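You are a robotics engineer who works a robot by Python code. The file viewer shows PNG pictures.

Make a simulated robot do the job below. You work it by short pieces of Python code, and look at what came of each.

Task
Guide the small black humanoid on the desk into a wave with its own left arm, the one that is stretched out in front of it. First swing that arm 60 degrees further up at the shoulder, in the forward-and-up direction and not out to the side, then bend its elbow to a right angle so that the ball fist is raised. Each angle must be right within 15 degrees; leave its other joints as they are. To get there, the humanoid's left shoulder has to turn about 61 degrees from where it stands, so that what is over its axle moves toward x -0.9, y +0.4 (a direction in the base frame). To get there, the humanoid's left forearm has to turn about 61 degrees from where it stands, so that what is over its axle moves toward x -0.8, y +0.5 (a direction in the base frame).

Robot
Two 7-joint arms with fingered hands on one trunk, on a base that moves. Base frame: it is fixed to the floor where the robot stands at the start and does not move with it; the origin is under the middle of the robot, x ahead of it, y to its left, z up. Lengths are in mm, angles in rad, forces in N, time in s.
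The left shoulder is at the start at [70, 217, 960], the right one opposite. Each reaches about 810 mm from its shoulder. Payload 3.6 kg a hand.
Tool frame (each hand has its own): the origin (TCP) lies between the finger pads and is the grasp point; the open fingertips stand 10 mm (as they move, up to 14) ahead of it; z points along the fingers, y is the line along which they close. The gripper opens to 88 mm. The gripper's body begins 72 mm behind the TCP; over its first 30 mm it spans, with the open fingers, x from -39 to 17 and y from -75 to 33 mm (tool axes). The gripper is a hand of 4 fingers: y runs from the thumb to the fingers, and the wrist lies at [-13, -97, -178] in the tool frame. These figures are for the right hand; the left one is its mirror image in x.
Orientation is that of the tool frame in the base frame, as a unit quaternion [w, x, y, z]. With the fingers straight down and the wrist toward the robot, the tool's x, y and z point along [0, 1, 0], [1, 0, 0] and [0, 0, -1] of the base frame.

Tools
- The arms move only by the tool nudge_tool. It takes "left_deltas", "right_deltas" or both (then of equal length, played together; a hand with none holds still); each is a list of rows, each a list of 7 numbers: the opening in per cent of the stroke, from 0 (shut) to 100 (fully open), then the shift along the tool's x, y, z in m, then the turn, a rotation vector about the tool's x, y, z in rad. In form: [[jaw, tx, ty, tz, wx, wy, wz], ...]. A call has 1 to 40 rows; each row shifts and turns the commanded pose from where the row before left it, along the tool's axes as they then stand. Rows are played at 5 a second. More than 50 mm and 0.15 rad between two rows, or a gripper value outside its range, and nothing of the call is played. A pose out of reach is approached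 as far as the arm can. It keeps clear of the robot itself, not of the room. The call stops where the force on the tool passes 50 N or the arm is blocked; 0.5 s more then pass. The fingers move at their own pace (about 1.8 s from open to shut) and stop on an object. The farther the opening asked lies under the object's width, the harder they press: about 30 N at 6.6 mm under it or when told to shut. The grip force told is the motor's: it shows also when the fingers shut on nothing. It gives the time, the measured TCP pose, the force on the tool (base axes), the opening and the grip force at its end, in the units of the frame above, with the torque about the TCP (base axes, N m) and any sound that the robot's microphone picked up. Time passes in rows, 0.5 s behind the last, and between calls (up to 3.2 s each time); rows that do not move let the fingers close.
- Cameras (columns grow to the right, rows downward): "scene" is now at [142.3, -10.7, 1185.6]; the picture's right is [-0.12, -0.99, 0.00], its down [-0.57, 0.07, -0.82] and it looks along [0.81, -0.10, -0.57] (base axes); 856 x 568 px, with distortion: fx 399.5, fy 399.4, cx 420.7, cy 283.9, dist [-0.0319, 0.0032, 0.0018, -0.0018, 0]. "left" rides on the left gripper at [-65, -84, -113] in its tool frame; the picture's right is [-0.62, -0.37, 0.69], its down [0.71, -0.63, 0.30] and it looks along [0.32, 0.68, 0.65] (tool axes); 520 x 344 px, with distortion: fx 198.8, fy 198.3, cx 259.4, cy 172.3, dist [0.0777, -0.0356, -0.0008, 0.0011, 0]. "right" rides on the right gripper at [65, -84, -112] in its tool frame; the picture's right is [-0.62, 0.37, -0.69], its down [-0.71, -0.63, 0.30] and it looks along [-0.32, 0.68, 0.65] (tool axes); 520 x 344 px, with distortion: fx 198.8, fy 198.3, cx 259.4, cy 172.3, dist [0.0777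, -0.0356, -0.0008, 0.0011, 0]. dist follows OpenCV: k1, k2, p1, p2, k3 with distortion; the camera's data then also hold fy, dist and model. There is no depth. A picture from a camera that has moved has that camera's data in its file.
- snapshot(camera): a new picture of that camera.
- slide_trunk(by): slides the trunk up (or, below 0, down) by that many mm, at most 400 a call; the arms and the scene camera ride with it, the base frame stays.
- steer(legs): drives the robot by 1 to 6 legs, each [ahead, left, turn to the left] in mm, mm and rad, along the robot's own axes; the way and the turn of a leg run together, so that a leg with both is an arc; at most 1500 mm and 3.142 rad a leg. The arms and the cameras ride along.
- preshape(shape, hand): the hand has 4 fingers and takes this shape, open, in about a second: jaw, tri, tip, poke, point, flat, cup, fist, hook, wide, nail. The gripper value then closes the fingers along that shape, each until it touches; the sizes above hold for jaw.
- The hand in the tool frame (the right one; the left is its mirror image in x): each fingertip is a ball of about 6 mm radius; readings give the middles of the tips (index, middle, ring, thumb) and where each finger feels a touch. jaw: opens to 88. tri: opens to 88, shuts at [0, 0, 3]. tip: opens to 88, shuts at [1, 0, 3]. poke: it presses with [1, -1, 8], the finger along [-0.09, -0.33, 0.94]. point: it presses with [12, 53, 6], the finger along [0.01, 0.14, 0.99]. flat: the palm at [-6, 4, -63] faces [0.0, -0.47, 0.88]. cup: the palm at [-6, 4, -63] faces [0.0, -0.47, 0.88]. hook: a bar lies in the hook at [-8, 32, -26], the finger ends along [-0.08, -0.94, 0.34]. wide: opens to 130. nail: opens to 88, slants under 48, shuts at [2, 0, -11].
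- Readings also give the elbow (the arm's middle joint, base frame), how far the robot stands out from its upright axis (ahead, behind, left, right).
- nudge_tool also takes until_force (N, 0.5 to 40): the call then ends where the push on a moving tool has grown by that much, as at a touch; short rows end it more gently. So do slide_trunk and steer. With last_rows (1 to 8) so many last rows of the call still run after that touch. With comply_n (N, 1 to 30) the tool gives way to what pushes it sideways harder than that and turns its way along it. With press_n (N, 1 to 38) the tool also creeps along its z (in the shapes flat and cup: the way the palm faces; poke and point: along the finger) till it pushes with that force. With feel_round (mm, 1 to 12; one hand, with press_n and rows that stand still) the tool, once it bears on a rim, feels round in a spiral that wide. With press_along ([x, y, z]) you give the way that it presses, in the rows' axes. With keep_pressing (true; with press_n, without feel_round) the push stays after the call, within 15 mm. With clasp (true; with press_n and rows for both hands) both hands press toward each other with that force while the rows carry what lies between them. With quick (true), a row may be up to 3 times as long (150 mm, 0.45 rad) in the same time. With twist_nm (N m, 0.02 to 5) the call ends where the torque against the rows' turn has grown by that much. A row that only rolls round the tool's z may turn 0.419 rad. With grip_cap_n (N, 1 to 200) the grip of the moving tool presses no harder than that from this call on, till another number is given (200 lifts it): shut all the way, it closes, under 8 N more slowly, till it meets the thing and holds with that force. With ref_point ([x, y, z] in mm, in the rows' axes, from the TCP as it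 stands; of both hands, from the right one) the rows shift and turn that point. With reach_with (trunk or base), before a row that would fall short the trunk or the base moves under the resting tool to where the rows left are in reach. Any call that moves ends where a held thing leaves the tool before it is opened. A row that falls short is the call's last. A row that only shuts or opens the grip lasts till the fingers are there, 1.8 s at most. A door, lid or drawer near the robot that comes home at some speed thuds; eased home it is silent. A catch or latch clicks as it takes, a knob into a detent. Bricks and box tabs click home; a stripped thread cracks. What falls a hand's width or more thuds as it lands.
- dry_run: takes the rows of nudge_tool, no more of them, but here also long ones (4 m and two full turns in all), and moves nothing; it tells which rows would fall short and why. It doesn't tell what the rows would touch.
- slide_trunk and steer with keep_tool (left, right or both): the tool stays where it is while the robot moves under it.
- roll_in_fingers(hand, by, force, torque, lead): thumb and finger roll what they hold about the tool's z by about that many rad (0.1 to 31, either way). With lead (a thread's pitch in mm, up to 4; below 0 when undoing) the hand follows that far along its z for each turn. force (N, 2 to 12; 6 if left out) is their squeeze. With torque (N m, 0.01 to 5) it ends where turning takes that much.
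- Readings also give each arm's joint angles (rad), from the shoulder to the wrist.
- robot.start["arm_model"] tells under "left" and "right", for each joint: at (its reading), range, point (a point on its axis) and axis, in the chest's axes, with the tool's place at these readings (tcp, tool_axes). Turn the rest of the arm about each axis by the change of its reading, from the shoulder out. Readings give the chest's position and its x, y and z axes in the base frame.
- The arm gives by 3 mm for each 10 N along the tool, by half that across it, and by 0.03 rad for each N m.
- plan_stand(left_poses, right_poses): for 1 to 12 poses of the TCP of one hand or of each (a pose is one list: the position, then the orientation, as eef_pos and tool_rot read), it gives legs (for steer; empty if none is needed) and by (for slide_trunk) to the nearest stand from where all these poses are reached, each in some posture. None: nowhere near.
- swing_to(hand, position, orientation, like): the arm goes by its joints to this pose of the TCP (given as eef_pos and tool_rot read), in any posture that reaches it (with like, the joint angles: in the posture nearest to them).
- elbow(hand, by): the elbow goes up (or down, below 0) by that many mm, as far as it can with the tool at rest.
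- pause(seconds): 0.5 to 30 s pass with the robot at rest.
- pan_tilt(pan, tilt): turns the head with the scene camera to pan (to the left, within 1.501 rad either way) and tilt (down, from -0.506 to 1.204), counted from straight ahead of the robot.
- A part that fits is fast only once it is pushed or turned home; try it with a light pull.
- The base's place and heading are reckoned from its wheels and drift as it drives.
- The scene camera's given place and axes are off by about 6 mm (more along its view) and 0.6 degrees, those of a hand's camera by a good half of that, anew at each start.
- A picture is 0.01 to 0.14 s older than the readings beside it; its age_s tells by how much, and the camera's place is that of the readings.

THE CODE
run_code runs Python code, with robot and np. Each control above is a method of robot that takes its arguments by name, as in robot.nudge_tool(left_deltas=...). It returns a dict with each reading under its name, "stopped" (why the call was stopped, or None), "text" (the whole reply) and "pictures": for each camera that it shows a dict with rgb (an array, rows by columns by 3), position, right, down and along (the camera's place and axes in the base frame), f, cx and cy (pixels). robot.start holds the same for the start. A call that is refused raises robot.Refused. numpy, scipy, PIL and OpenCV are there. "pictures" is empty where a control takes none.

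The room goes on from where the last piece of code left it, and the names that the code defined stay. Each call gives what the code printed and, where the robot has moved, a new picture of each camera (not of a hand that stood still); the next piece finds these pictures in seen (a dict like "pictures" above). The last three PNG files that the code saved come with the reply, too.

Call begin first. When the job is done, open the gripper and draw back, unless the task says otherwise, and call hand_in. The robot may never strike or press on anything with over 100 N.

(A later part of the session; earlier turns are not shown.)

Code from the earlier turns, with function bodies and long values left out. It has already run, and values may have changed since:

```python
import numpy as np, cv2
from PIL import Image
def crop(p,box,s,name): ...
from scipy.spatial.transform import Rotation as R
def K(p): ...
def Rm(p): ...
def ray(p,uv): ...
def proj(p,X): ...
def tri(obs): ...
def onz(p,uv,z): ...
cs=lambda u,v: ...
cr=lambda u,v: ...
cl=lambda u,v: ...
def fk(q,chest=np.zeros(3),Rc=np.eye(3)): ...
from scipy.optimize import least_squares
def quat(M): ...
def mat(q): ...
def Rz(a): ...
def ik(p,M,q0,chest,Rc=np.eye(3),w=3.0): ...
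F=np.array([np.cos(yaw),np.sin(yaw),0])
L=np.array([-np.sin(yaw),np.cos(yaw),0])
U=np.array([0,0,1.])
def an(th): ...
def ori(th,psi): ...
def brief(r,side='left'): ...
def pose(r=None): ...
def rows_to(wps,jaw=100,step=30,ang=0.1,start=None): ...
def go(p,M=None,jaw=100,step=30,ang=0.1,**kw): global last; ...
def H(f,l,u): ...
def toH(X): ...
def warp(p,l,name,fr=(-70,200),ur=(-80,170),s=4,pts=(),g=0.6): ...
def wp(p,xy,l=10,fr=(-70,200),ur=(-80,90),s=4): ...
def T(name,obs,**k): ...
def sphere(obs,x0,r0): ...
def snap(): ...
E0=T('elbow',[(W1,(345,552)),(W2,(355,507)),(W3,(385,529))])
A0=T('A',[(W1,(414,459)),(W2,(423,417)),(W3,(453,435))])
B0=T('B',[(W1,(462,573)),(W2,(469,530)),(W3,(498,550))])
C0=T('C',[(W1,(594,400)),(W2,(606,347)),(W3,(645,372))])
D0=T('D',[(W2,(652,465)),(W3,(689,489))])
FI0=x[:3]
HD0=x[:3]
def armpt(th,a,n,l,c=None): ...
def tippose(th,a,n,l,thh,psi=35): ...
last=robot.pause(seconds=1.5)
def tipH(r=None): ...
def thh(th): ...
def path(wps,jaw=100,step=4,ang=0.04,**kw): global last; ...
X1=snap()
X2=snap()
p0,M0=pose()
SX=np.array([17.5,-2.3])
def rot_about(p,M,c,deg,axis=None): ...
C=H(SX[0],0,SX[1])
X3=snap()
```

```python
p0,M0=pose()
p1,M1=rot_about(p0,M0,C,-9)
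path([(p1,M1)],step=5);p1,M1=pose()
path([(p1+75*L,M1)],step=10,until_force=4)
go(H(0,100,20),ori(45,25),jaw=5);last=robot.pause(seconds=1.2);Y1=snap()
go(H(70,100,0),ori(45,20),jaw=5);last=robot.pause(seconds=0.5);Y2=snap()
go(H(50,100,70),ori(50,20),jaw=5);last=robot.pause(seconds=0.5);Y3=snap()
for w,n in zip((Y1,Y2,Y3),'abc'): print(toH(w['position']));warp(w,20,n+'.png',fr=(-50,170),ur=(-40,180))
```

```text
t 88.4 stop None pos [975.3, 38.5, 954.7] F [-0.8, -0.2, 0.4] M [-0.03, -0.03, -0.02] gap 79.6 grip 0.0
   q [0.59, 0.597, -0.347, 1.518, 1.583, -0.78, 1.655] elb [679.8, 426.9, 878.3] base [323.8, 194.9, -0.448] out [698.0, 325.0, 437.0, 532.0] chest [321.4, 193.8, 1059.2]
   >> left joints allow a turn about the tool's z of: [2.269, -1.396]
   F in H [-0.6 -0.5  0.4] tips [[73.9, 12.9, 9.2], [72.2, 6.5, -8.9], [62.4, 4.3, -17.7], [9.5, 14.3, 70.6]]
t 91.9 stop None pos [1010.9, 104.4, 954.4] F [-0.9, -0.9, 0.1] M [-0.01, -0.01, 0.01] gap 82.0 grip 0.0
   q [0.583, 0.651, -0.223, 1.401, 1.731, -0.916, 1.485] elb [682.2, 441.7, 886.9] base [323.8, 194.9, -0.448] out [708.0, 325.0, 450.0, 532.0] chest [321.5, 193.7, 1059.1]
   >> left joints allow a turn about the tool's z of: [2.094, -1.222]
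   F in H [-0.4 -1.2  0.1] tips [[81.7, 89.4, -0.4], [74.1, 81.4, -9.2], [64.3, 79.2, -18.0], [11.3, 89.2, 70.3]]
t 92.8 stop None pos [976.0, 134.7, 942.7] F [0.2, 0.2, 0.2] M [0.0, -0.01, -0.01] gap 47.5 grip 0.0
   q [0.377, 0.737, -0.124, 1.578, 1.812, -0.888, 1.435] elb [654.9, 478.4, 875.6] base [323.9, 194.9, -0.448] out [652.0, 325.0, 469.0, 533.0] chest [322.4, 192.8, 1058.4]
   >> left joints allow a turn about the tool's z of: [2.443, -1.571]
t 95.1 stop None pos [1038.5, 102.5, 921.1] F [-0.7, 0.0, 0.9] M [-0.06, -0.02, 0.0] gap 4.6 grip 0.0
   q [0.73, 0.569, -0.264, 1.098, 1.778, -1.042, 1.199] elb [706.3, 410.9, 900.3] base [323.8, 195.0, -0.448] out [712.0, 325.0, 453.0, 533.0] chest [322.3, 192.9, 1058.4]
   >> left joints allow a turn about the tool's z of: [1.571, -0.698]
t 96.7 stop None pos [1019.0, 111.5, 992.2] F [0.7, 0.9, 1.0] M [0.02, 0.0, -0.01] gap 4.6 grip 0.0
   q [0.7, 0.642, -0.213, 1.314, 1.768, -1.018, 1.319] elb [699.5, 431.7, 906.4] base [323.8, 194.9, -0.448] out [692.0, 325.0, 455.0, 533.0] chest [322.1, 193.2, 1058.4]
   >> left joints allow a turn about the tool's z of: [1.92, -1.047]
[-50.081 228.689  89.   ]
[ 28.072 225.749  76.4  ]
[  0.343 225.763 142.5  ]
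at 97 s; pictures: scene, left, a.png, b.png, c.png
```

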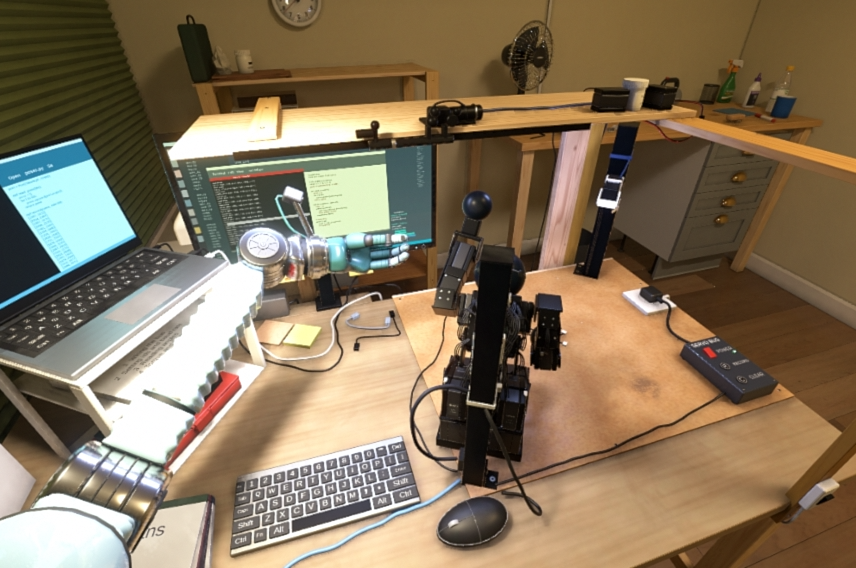

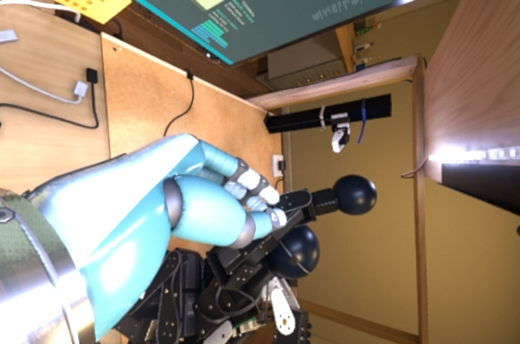

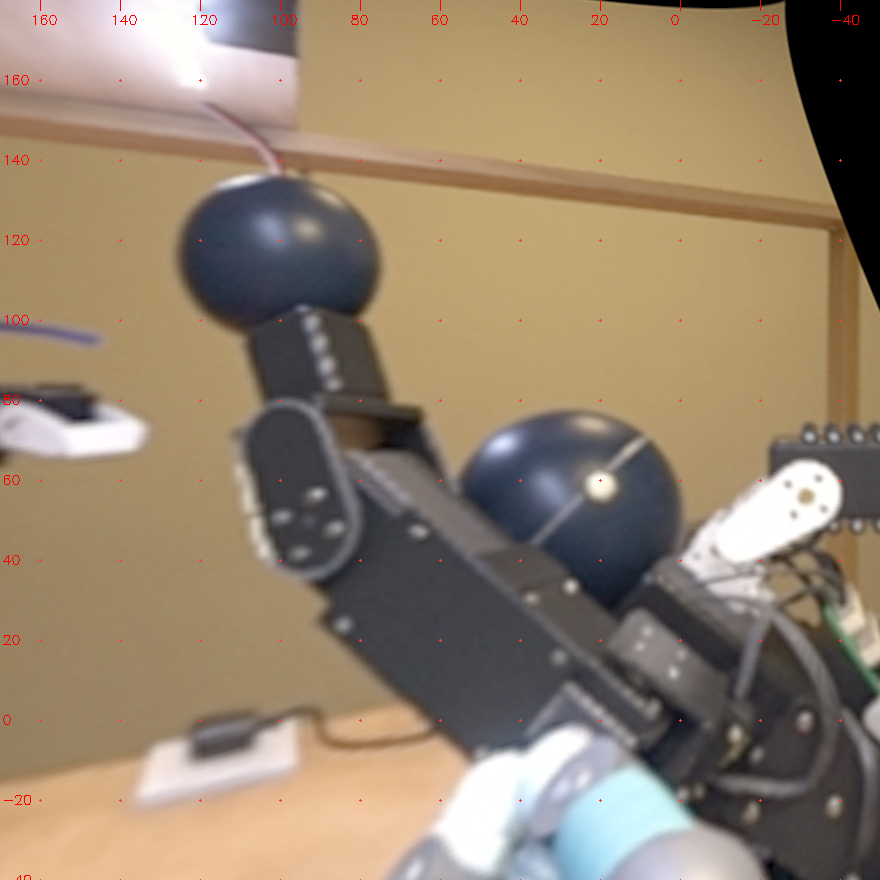

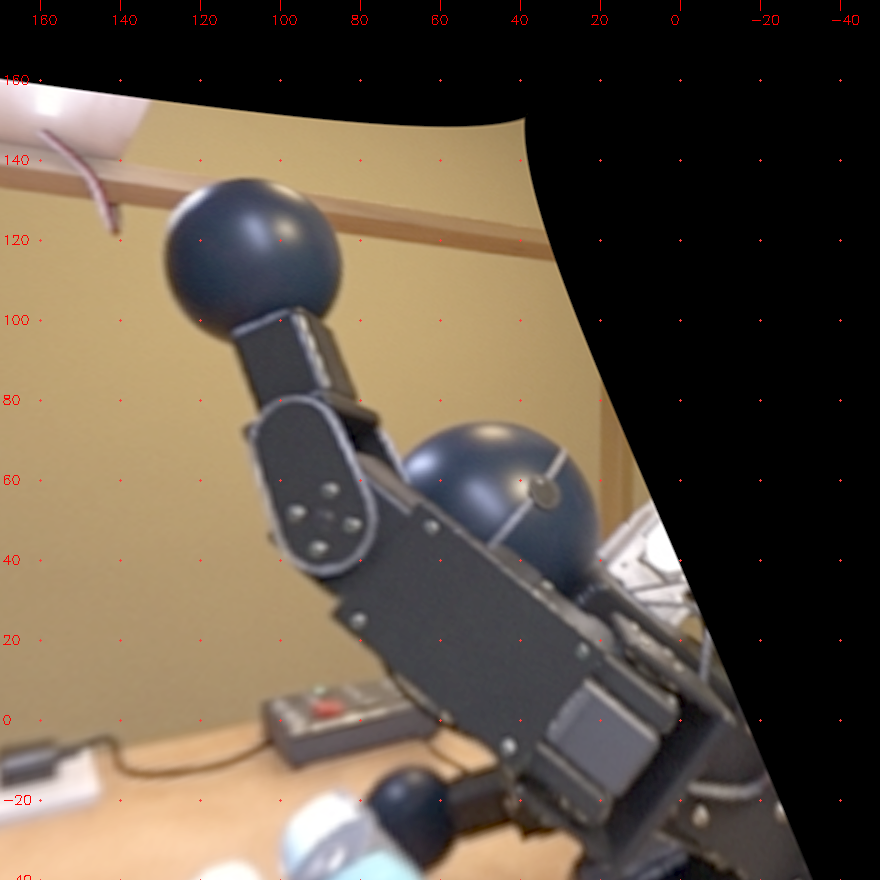

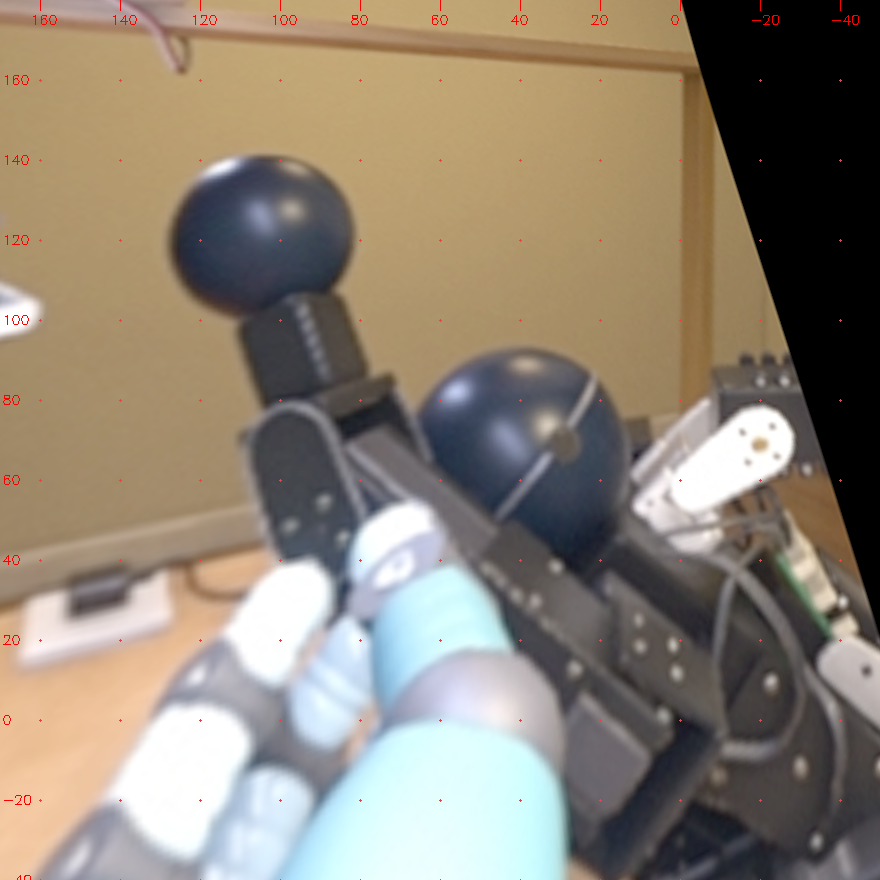

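```python
kw=dict(l=20,fr=(-50,170),ur=(-40,180))
E1=T('elbow',[(Y1,(309,522)),(Y2,(325,518))],**kw)
A1=T('A',[(Y1,(419,531)),(Y2,(432,526))],**kw)
B1=T('B',[(Y1,(344,624)),(Y2,(358,620))],**kw)
C1=T('C',[(Y1,(559,657)),(Y2,(584,650)),(Y3,(575,668))],**kw)
D1=T('D',[(Y1,(482,753)),(Y2,(509,746))],**kw)
ob=[wp(Y1,xy,**kw) for xy in [(178,252),(275,175),(381,262),(207,310),(350,203),(205,198)]]+[wp(Y2,xy,**kw) for xy in [(164,258),(248,178),(342,263),(195,322),(315,205),(190,202)]]+[wp(Y3,xy,**kw) for xy in [(169,240),(262,155),(354,235),(200,302),(330,180),(195,183)]]
x,e=sphere(ob,H(110,0,120),20);print('fist',x,toH(x[:3]),e);FI1=x[:3]
ob=[wp(Y1,xy,**kw) for xy in [(570,410),(682,510),(490,438),(650,440)]]+[wp(Y2,xy,**kw) for xy in [(490,422),(598,520),(420,450),(570,455)]]+[wp(Y3,xy,**kw) for xy in [(520,348),(630,460),(440,385),(598,378)]]
x,e=sphere(ob,H(40,-60,30),35);print('head',x,toH(x[:3]),e, toH(HD0))
m=(toH(A1)+toH(B1)-toH(C1)-toH(D1))/2;print(m,np.degrees(np.arctan2(m[2],m[0])))
m=toH(FI1)-toH(E1);print(m,np.degrees(np.arctan2(m[2],m[0])))
P0=np.array([E0,A0,B0,C0,D0,FI0]);P1=np.array([E1,A1,B1,C1,D1,FI1])
rot,rs=R.align_vectors(toH(P1)-toH(P1).mean(0),toH(P0)-toH(P0).mean(0));v=rot.as_rotvec();print(np.degrees(np.linalg.norm(v)),v/np.linalg.norm(v),rs)
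```

```text
elbow [1020.115   33.15   973.637] H [85.673 30.353 51.637] [[0.2, 0.0], [-0.2, -0.0]]
A [996.913  42.986 971.321] H [60.534 28.583 49.321] [[0.4, 0.0], [-0.5, -0.1]]
B [1012.844   35.416  949.055] H [78.166 29.071 27.055] [[0.2, 0.0], [-0.2, -0.0]]
C [967.287  64.211 943.332] H [24.502 34.045 21.332] [[0.5, 0.4], [-0.2, -0.4], [-0.4, -0.1]]
D [983.647  58.825 921.882] H [41.523 36.674 -0.118] [[0.3, 0.1], [-0.3, -0.1]]
fist [1030.977   -9.022 1040.191   22.73 ] [114.497  -2.291 118.191] 0.4714629521535052
head [954.289 -26.889 959.023  36.896] [ 54.279 -53.027  37.023] 0.787842010736675 [ 56.39  -55.247  35.838]
[36.338 -6.532 27.581] 37.1988030684304
[ 28.824 -32.644  66.554] 66.58310597271618
58.38562252674635 [ 0.089 -0.996 -0.007] 3.0911946249886832
at 97 s; pictures: none, as the robot has not moved
```

```python
B_=np.array([F,L,U]).T
nrm=lambda v:np.array(v)/np.linalg.norm(v)
ea=B_@nrm([0.095,0.985,0.124])
EC=E1+((FI1-E1)@ea)*ea
ua=B_@nrm([0.79,-0.15,0.59]);ua=nrm(ua-(ua@ea)*ea);un=np.cross(ua,ea)
fa=nrm(FI1-EC);print('EC',toH(EC),'len',np.linalg.norm(FI1-EC),'bend',np.degrees(np.arctan2(fa@un,fa@ua)))
def gripM(delta,psi,chi):
    a=R.from_rotvec(-ea*np.radians(delta)).apply(fa);n=np.cross(a,ea)
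    ps=np.radians(psi);z=np.sin(ps)*a-np.cos(ps)*ea;y=-n
    M=np.array([np.cross(y,z),y,z]).T
    return M@R.from_rotvec([-np.radians(chi),0,0]).as_matrix()
chest=np.array(last['chest position']);Rc=np.array(last['chest axes']).T
for d,psi,chi in [(20,20,0),(10,20,15),(15,15,15),(10,15,25)]:
    M=gripM(d,psi,chi);p=FI1-M@[2,0,2];q=np.array(last['left_joint angles']);print(d,psi,chi,'z',(B_.T@M[:,2]))
    for k in (0,30,62):
        pk,Mk=rot_about(p,M,EC,k,-ea);q,e=ik(pk,Mk,q,chest,Rc,1);pts=fk(q,chest,Rc)[2]
        print('  ',k,q,round(e,1),'elb',pts[3].round(),'wr',pts[5].round(),'cam',(pk+Mk@[-65,-84,-113]).round(),'palm edge',toH(pk+Mk@[39,10,-63]).round())
```

```text
EC [83.652  9.394 48.999] len 76.65200990038981 bend 28.87550330386706
20 20 0 z [-0.067 -0.973  0.221]
   0 [ 1.103  0.227 -0.16   0.675  1.863 -1.078  0.355] 0.0 elb [734. 300. 962.] wr [1037.  191.  998.] cam [1030.  141. 1086.] palm edge [125.  52.  67.]
   30 [ 1.157  0.16   0.017  0.458  2.039 -1.354 -0.294] 0.0 elb [735. 285. 975.] wr [1045.  191.  962.] cam [ 996.  169. 1048.] palm edge [114.  51.  84.]
   62 [ 1.258  0.146  0.127  0.195  2.067 -1.717 -0.863] 18.3 elb [ 741.  281. 1002.] wr [1046.  192.  936.] cam [984. 185. 990.] palm edge [95. 52. 93.]
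10 20 15 z [ 0.242 -0.96   0.14 ]
   0 [ 0.917  0.417 -0.373  1.209  1.508 -0.723  1.097] 0.0 elb [723. 355. 923.] wr [ 978.  188. 1034.] cam [1000.  128. 1112.] palm edge [99. 55. 71.]
   30 [ 0.746  0.173 -0.004  1.194  1.849 -0.849  0.204] 0.0 elb [686. 312. 878.] wr [976. 199. 968.] cam [ 957.  163. 1062.] palm edge [89. 55. 74.]
   62 [ 0.861  0.044  0.22   0.824  2.128 -1.345 -0.545] 0.0 elb [693. 276. 900.] wr [1005.  190.  905.] cam [943. 183. 985.] palm edge [79. 56. 72.]
15 15 15 z [ 0.204 -0.975  0.086]
   0 [ 0.931  0.401 -0.355  1.169  1.557 -0.744  0.912] 0.0 elb [724. 350. 925.] wr [ 984.  190. 1033.] cam [ 996.  127. 1112.] palm edge [104.  58.  74.]
   30 [ 0.772  0.177 -0.001  1.157  1.878 -0.884  0.059] 0.0 elb [691. 311. 883.] wr [983. 200. 970.] cam [ 953.  162. 1060.] palm edge [93. 59. 80.]
   62 [ 0.886  0.059  0.209  0.792  2.138 -1.376 -0.669] 0.0 elb [698. 278. 906.] wr [1010.  192.  909.] cam [940. 181. 982.] palm edge [79. 60. 79.]
10 15 25 z [ 0.381 -0.925  0.011]
   0 [ 0.9    0.457 -0.417  1.361  1.125 -0.707  1.431] 0.0 elb [722. 366. 921.] wr [ 950.  178. 1055.] cam [ 979.  112. 1127.] palm edge [89. 57. 79.]
   30 [ 0.639  0.174 -0.027  1.407  1.609 -0.637  0.383] 0.0 elb [668. 320. 856.] wr [941. 195. 978.] cam [ 929.  151. 1069.] palm edge [77. 59. 76.]
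   62 [ 0.703 -0.069  0.305  1.098  2.043 -1.154 -0.534] 0.0 elb [655. 262. 865.] wr [969. 189. 898.] cam [914. 174. 982.] palm edge [68. 61. 67.]
at 97 s; pictures: none, as the robot has not moved
```

```python
for d,psi,chi in [(22,25,14),(20,28,15),(25,25,17)]:
    M=gripM(d,psi,chi);p=FI1-M@[2,0,2];q=np.array(last['left_joint angles']);print(d,psi,chi,'z',(B_.T@M[:,2]))
    for k in (0,30,62):
        pk,Mk=rot_about(p,M,EC,k,-ea);q,e=ik(pk,Mk,q,chest,Rc,1);pts=fk(q,chest,Rc)[2]
        print('  ',k,q,round(e,1),'elb',pts[3].round(),'wr',pts[5].round(),'cam',(pk+Mk@[-65,-84,-113]).round(),'palm edge',toH(pk+Mk@[39,10,-63]).round())
MG=gripM(22,25,15);PG=FI1-MG@[2,0,2]
go(PG-MG[:,2]*75-np.array([0,0,10]),MG,jaw=100,step=15,ang=0.08,until_force=6)
last=robot.preshape(shape='tri',hand='left');brief(last);print(last['left_fingertips'])
```

```text
22 25 14 z [ 0.17  -0.943  0.287]
   0 [ 0.853  0.269 -0.191  1.107  1.745 -0.719  0.632] 0.0 elb [708. 324. 903.] wr [988. 184. 990.] cam [ 997.  139. 1081.] palm edge [111.  49.  63.]
   30 [ 0.861  0.078  0.112  0.906  2.051 -1.071 -0.17 ] 0.0 elb [696. 282. 900.] wr [1002.  183.  936.] cam [ 968.  165. 1030.] palm edge [103.  49.  74.]
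   62 [ 1.193  0.088  0.257  0.196  2.162 -1.68  -0.856] 9.8 elb [733. 272. 983.] wr [1029.  171.  896.] cam [967. 176. 963.] palm edge [91. 49. 79.]
20 28 15 z [ 0.206 -0.924  0.322]
   0 [ 0.827  0.28  -0.208  1.154  1.717 -0.666  0.736] 0.0 elb [705. 328. 898.] wr [980. 182. 989.] cam [ 996.  139. 1080.] palm edge [107.  46.  61.]
   30 [ 0.83   0.062  0.121  0.949  2.047 -1.032 -0.107] 0.0 elb [690. 280. 893.] wr [996. 180. 932.] cam [ 968.  165. 1029.] palm edge [101.  46.  70.]
   62 [ 1.184  0.078  0.275  0.196  2.173 -1.671 -0.802] 8.7 elb [732. 270. 980.] wr [1025.  166.  890.] cam [967. 175. 961.] palm edge [90. 46. 75.]
25 25 17 z [ 0.2   -0.934  0.296]
   0 [ 0.823  0.256 -0.177  1.141  1.737 -0.669  0.599] 0.0 elb [703. 323. 896.] wr [981. 181. 985.] cam [ 990.  138. 1077.] palm edge [110.  49.  63.]
   30 [ 0.845  0.05   0.142  0.918  2.064 -1.058 -0.226] 0.0 elb [691. 277. 896.] wr [998. 179. 929.] cam [ 963.  163. 1024.] palm edge [103.  48.  73.]
   62 [ 1.184  0.075  0.291  0.196  2.173 -1.688 -0.891] 11.4 elb [732. 269. 980.] wr [1025.  166.  890.] cam [965. 172. 956.] palm edge [91. 49. 78.]
t 100.2 stop None pos [1052.4, 60.2, 1009.1] F [-0.1, -0.6, -1.0] M [0.01, 0.0, 0.02] gap 82.9 grip 0.1
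   q [0.784, 0.344, -0.08, 1.08, 1.824, -0.836, 0.534] elb [703.7, 351.6, 893.1] base [323.8, 195.0, -0.448] out [776.0, 325.0, 402.0, 533.0] chest [322.2, 193.1, 1058.4]
   >> left joints allow a turn about the tool's z of: [0.873, -1.222]
t 101.0 stop None pos [1052.2, 60.4, 1009.1] F [-0.1, 0.3, -0.8] M [0.02, 0.0, 0.02] gap 81.4 grip 0.1
   q [0.782, 0.344, -0.08, 1.08, 1.824, -0.836, 0.536] elb [702.9, 351.1, 894.0] base [323.8, 194.9, -0.448] out [776.0, 325.0, 402.0, 533.0] chest [322.1, 193.2, 1058.4]
[[-6.5, 49.5, 2.4], [7.4, 49.9, 3.4], [21.0, -6.0, -43.3], [-0.3, -49.6, 1.6]]
at 101 s; pictures: scene, left
```

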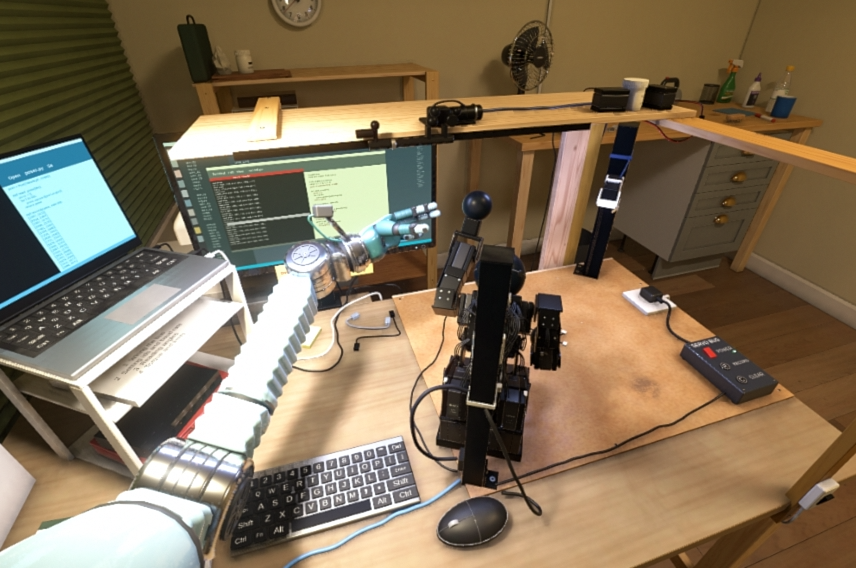

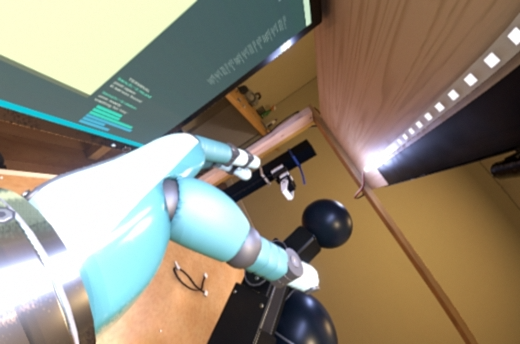

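```python
Z0=snap();sA=seen['scene']
last=robot.preshape(shape='jaw',hand='left')
last=robot.steer(legs=[[10,5,-0.11]],keep_tool='left');brief(last)
robot.pan_tilt(pan=0.42,tilt=0.55)
Z1=snap()
def ballfit(p,X,r=22.5):
    # dark ball outline along rays round the predicted centre
    o=np.array(p['position']);d=nrm(X-o);u=nrm(np.cross(d,U));v=np.cross(d,u);D=np.linalg.norm(X-o)
    g=cv2.GaussianBlur(p['rgb'][...,0].astype('f4'),(0,0),0.6);out=[]
    for t in np.radians(np.arange(0,360,10)):
        rr=np.arange(r*0.6,r*1.45,0.25);pts=X+rr[:,None]*(np.cos(t)*u+np.sin(t)*v)
        uv=proj(p,pts).astype('f4');val=cv2.remap(g,uv[:,0][None],uv[:,1][None],cv2.INTER_LINEAR)[0]
        gr=np.gradient(val);i=gr.argmax()
        if gr[i]>3 and 2<i<len(rr)-3: out.append((p,tuple(uv[i].astype(float))))
    return out
def rsphere(obs,x0,r=None):
    rs=[ray(p,uv) for p,uv in obs]
    def res(x): return [np.linalg.norm(np.cross(x[:3]-o,d))-(r or x[3]) for o,d in rs]+[0.01*(x[3]-22.5)]
    s=least_squares(res,np.r_[x0,22.5],loss='cauchy',f_scale=0.5);return s.x,np.median(np.abs(s.fun)),len(obs)
for nm,v in [('Y',[Y1,Y2,Y3]),('Z0',[Z0]),('Z1',[Z1])]:
    x,e,n=rsphere(sum([ballfit(p,FI1) for p in v],[]),FI1,22.5);print(nm,toH(x[:3]),e,n)
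chest=np.array(last['chest position']);Rc=np.array(last['chest axes']).T
rows=rows_to([(PG,MG)]+[rot_about(PG,MG,EC,k,-ea) for k in range(8,65,8)],50,30,0.15)
print(robot.dry_run(left_deltas=rows)['text'])
```

```text
t 106.2 stop None pos [1051.3, 62.2, 1010.0] F [0.5, 0.9, 0.2] M [-0.01, 0.0, 0.02] gap 82.9 grip 0.0
   q [0.595, 0.492, 0.012, 1.3, 1.845, -0.785, 0.635] elb [713.2, 366.2, 871.3] base [331.6, 195.4, -0.565] out [738.0, 319.0, 462.0, 533.0] chest [331.9, 194.2, 1058.4]
Y [113.43   -0.255 117.531] 0.43750636495139616 96
Z0 [110.755   1.908 117.084] 0.21498090788247204 31
Z1 [109.378   2.342 117.355] 0.18791740847390237 33
every row is in reach
left fingertips at the last pose, as now bent (base frame): [[987.0, 31.0, 1074.0], [993.0, 19.0, 1068.0], [1002.0, 12.0, 1060.0], [936.0, 47.0, 988.0]]
at 107 s; pictures: scene, right
```

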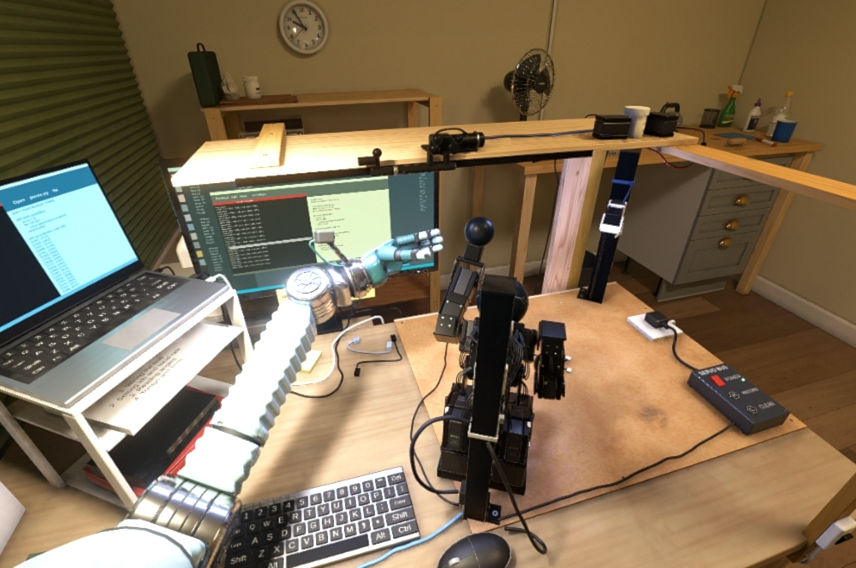

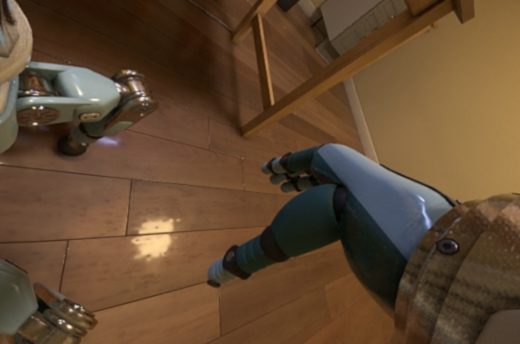

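```python
FG=H(112.5,-1,118);dd=FG-FI1;EC2=EC+dd*0.6
PG=FG-MG@[2,0,1]
path([(PG-MG[:,2]*40,MG),(PG,MG)],step=5,until_force=3)
Z2=snap()
x,e,n=rsphere(ballfit(Z2,FG),FG,22.8);p0,M0=pose();print(toH(x[:3]),e,n,'in tool',M0.T@(x[:3]-p0),last['left_fingertips'])
im=cv2.resize(Z2['rgb'],None,fx=3,fy=3,interpolation=cv2.INTER_CUBIC)
for t in last['left_fingertips']+[[2,0,1]]:
    u=proj(Z2,p0+M0@t)[0];cv2.drawMarker(im,(int(u[0]*3+1),int(u[1]*3+1)),(255,0,0),0,14,2)
Image.fromarray(im[300:1032,500:1300]).save('a.png')
```

```text
t 110.8 stop None pos [1029.3, -5.1, 1039.8] F [0.3, 0.5, -0.1] M [-0.02, 0.01, 0.02] gap 82.9 grip 0.0
   q [0.679, 0.436, -0.122, 1.354, 1.7, -0.653, 0.785] elb [718.7, 342.6, 878.9] base [331.6, 195.4, -0.565] out [756.0, 319.0, 397.0, 533.0] chest [332.1, 194.1, 1058.3]
   >> left joints allow a turn about the tool's z of: [1.222, -1.571]
   F in H [ 0.   0.6 -0.1] tips [[160.7, 7.8, 117.4], [160.3, 2.3, 104.8], [158.8, 1.4, 90.4], [61.2, -7.7, 124.8]]
[113.532  -1.292 118.26 ] 0.6722353217626491 36 in tool [-0.081  1.939  2.188] [[-5.2, 49.7, 2.1], [8.5, 50.0, 3.7], [22.6, 50.1, 0.2], [-0.8, -51.1, 0.4]]
at 111 s; pictures: scene, left, a.png
```

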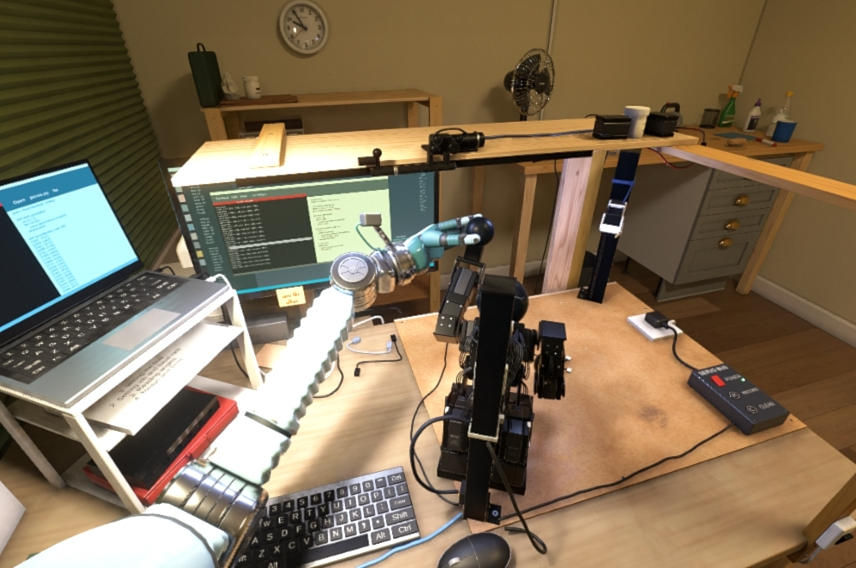

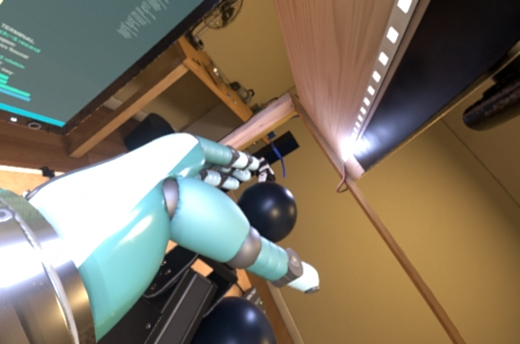

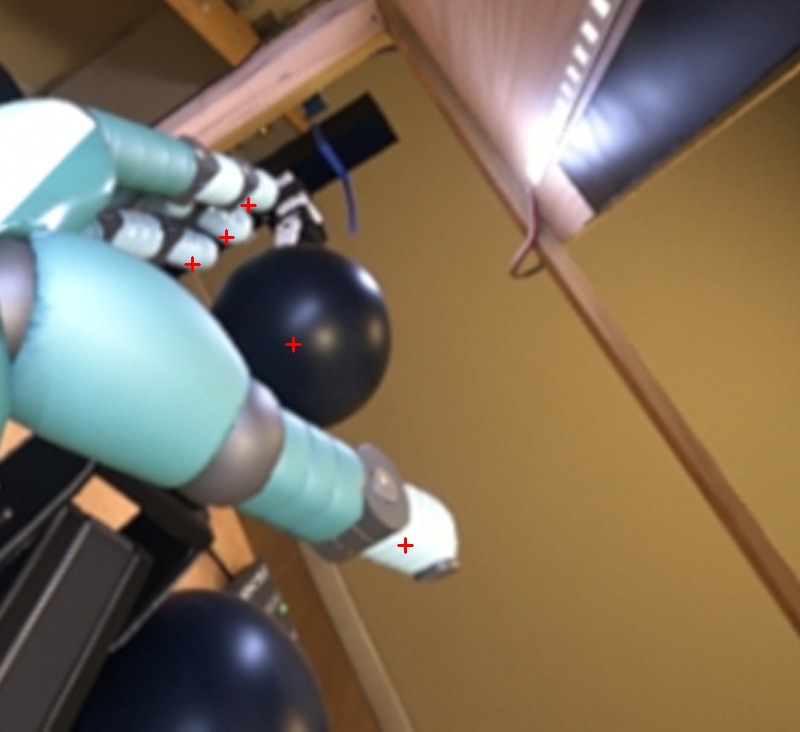

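```python
last=robot.nudge_tool(left_deltas=[[60,0,0,0,0,0,0]]);brief(last)
last=robot.nudge_tool(left_deltas=[[0,0,0,0,0,0,0]]*6,grip_cap_n=15);brief(last);print(last['left_fingertips'])
Z3=snap();crop(Z3,(150,100,400,344),3.5,'a.png')
```

```text
t 112.1 stop None pos [1029.3, -4.9, 1039.9] F [0.4, 0.3, 0.4] M [0.0, -0.03, -0.01] gap 51.5 grip 0.1
   q [0.679, 0.436, -0.122, 1.354, 1.7, -0.653, 0.785] elb [718.7, 342.6, 878.9] base [331.6, 195.4, -0.565] out [746.0, 319.0, 398.0, 533.0] chest [332.1, 194.1, 1058.3]
   >> left joints allow a turn about the tool's z of: [1.222, -1.571]
t 113.8 stop None pos [1029.5, -5.2, 1040.0] F [0.8, -0.6, 0.9] M [-0.02, 0.01, 0.0] gap 39.3 grip 15.3
   q [0.679, 0.435, -0.122, 1.353, 1.7, -0.653, 0.784] elb [723.2, 343.6, 881.0] base [331.6, 195.4, -0.565] out [745.0, 319.0, 397.0, 533.0] chest [332.2, 194.1, 1058.3]
   >> left_touch: [[-3.9, 23.0, 2.9], [9.4, 25.1, 2.3], [20.8, 20.1, 1.2], [0.5, -20.5, 2.5]]
   >> left joints allow a turn about the tool's z of: [1.222, -1.571]
[[-5.3, 25.7, 2.9], [10.2, 29.2, 3.4], [22.4, 24.4, 0.3], [-0.2, -24.9, 2.4]]
at 114 s; pictures: scene, left, a.png
```

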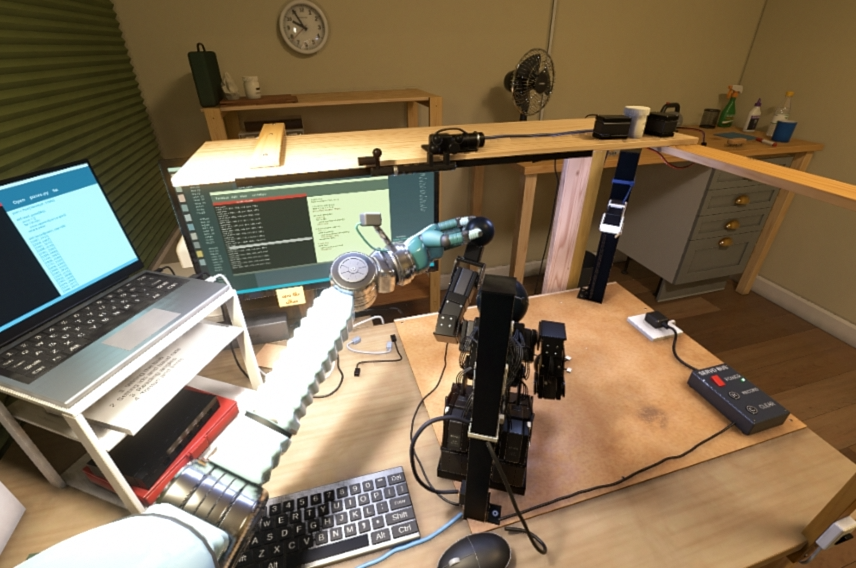

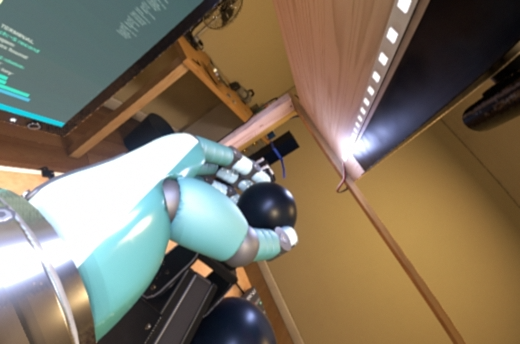

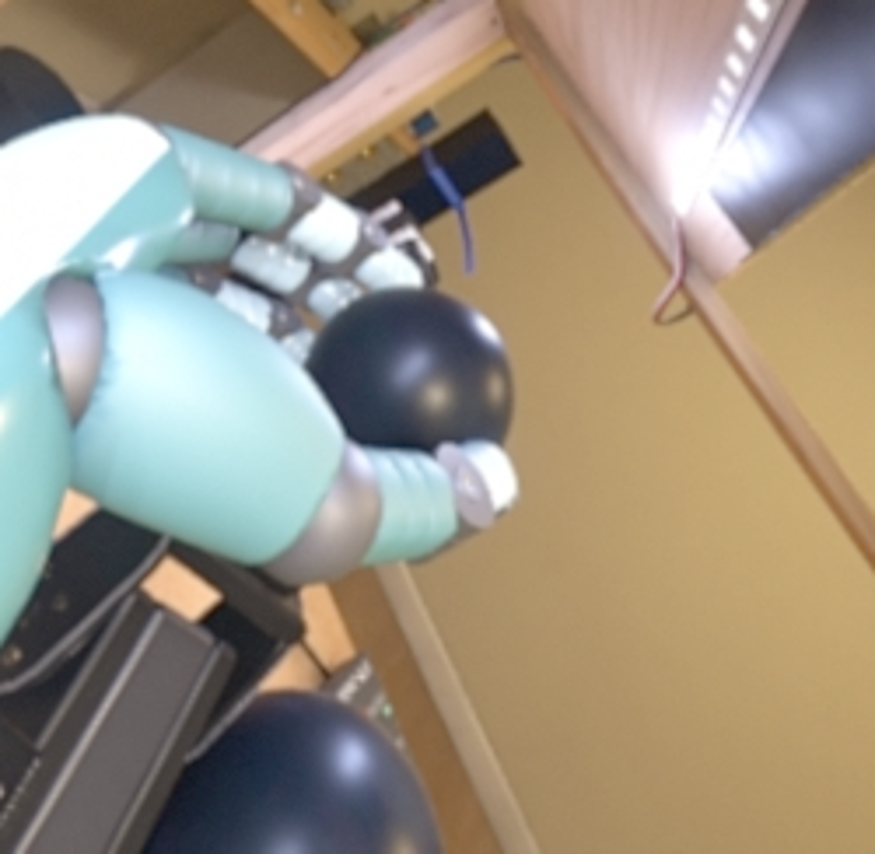

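```python
PG0,MG0=pose();BT=np.array([5.5,2,3]);ball=PG0+MG0@BT
EC2=EC+(ball-FI1);print(toH(ball),toH(EC2))
def arc(k0,k1,st=2.5,**kw):
    global last
    ks=np.linspace(k0,k1,int(np.ceil(abs(k1-k0)/st))+1)
    wps=[rot_about(PG0,MG0,EC2,k,-ea) for k in ks]
    last=robot.nudge_tool(left_deltas=rows_to(wps[1:],0,10,0.1,start=wps[0]),**kw);brief(last)
    print('   F in H',(B_.T@np.array(last['left_force'])).round(1),'pos err',(toH(pose()[0])-toH(wps[-1][0])).round(1),last['left_fingertips'])
sB=seen['scene']
arc(0,15,until_force=20)
Z4=snap();sC=robot.snapshot(camera='scene')['pictures']['scene']
def pair(ps,box,s,name):
    ims=[(np.asarray(Image.fromarray(p['rgb']).crop(box).resize(((box[2]-box[0])*s,(box[3]-box[1])*s),Image.BICUBIC))/255.)**0.6*255 for p in ps]
    Image.fromarray(np.hstack(ims).astype(np.uint8)).save(name)
pair([sB,sC],(415,200,525,360),5,'a.png')
Image.fromarray(np.hstack([warp(z,31,None,fr=(-20,140),ur=(-20,160)) for z in (Z3,Z4)])).save('b.png')
```

```text
[113.595  -3.698 113.366] [82.75   7.987 44.174]
t 115.4 stop None pos [1014.0, 3.5, 1047.6] F [2.0, -1.6, 1.9] M [0.04, 0.05, 0.07] gap 39.0 grip 15.2
   q [0.644, 0.284, 0.044, 1.307, 1.901, -0.771, 0.319] elb [707.6, 310.4, 864.2] base [331.6, 195.4, -0.565] out [732.0, 319.0, 393.0, 533.0] chest [332.3, 193.3, 1058.7]
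   >> left_touch: [[-3.9, 23.0, 3.0], [8.8, 25.1, 3.0], [19.8, 20.4, 0.3], [0.1, -20.9, 1.7]]
   >> left joints allow a turn about the tool's z of: [1.047, -1.745]
   F in H [ 2.5 -0.5  1.9] pos err [ 2.3 -0.6  2.6] [[-6.0, 27.4, 2.4], [9.6, 29.2, 3.2], [23.7, 23.1, -0.5], [-0.7, -24.5, 2.8]]
at 115 s; pictures: scene, left, a.png, b.png
```

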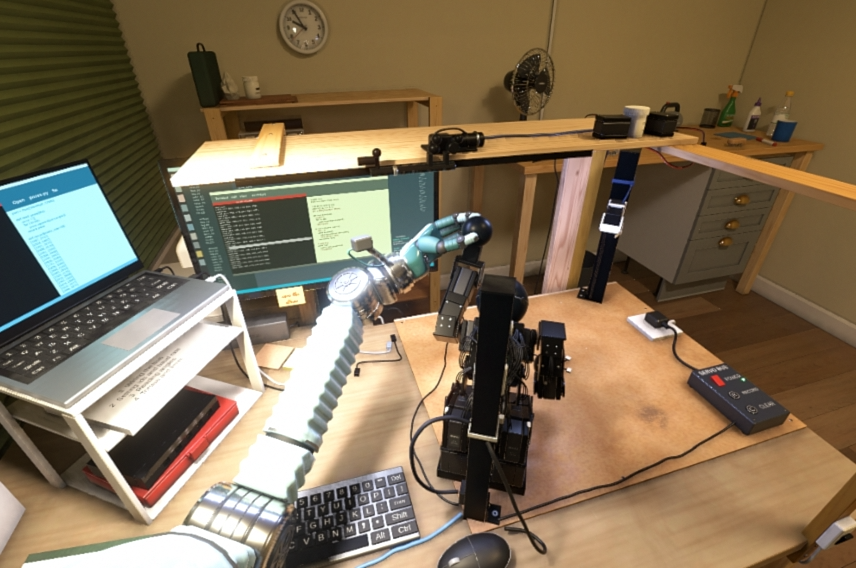

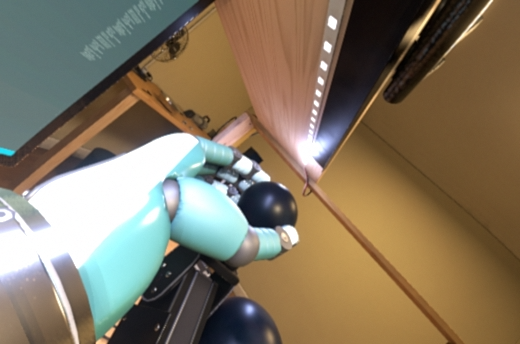

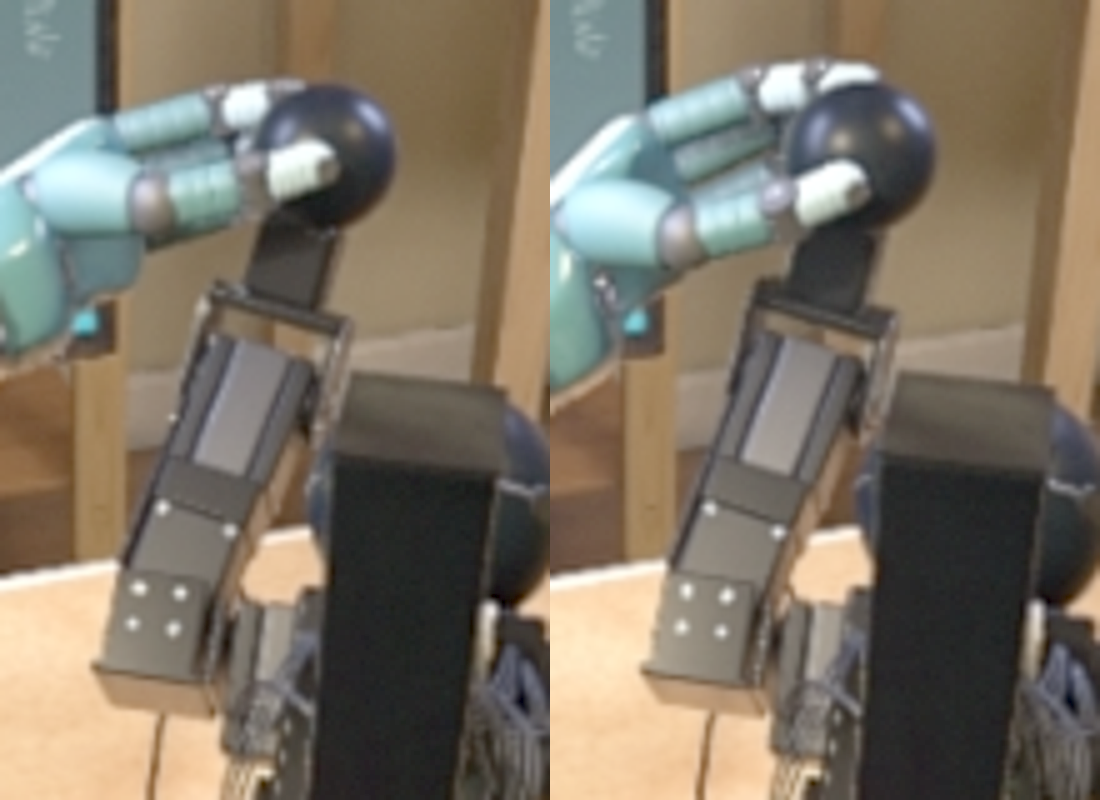

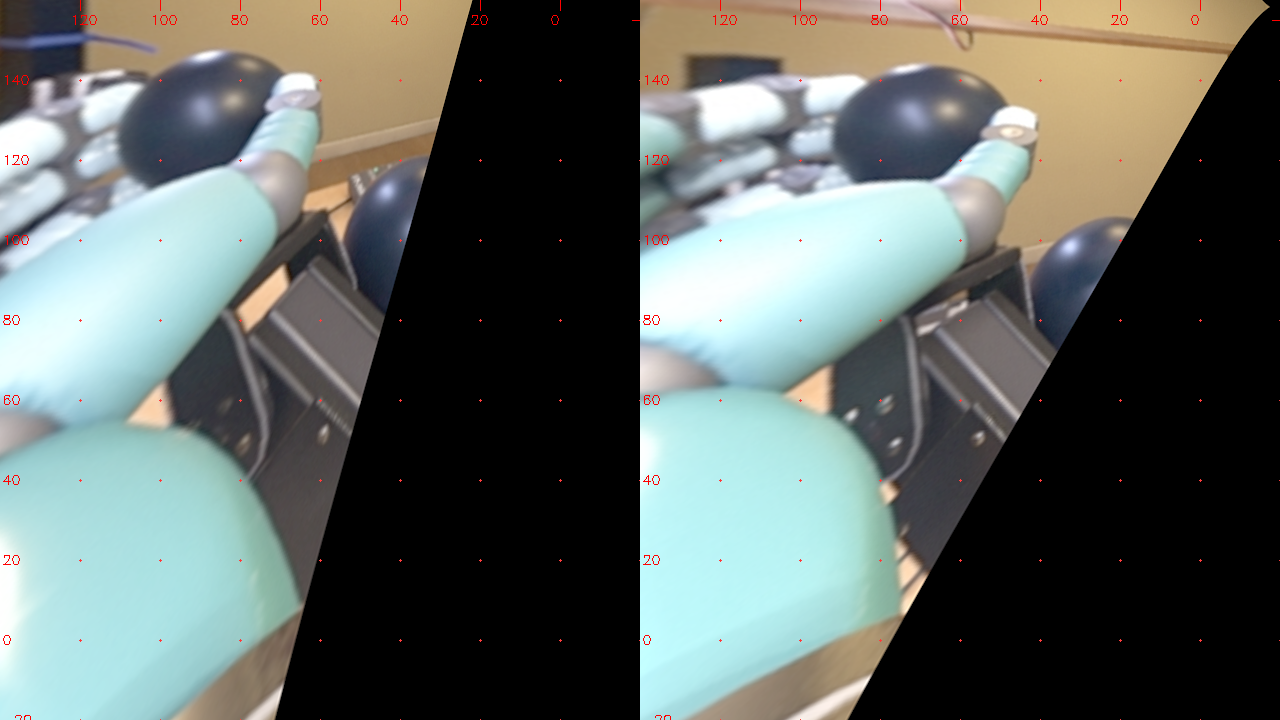

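```python
arc(15,40,until_force=20)
Z5=snap();sD=robot.snapshot(camera='scene')['pictures']['scene']
pair([sB,sD],(415,200,525,360),5,'a.png')
warp(Z5,31,'b.png',fr=(-20,140),ur=(-20,160))
```

```text
t 117.7 stop None pos [982.8, 22.6, 1043.2] F [0.9, -0.9, 1.2] M [0.05, 0.1, -0.04] gap 38.7 grip 14.8
   q [0.691, 0.169, 0.176, 1.115, 2.201, -1.108, -0.286] elb [700.9, 280.8, 866.3] base [331.6, 195.4, -0.565] out [702.0, 319.0, 407.0, 534.0] chest [332.9, 194.4, 1057.6]
   >> left_touch: [[-4.0, 23.0, 2.9], [8.9, 26.0, 3.5], [21.2, 20.1, 0.7], [1.4, -21.1, 1.8]]
   >> left joints allow a turn about the tool's z of: [0.698, -2.094]
   F in H [ 1.2 -0.4  1.2] pos err [-0.1 -1.5  1.7] [[-5.4, 26.6, 3.7], [9.6, 29.2, 3.2], [23.7, 23.1, -0.5], [0.1, -24.3, 1.7]]
at 118 s; pictures: scene, left, a.png, b.png
```

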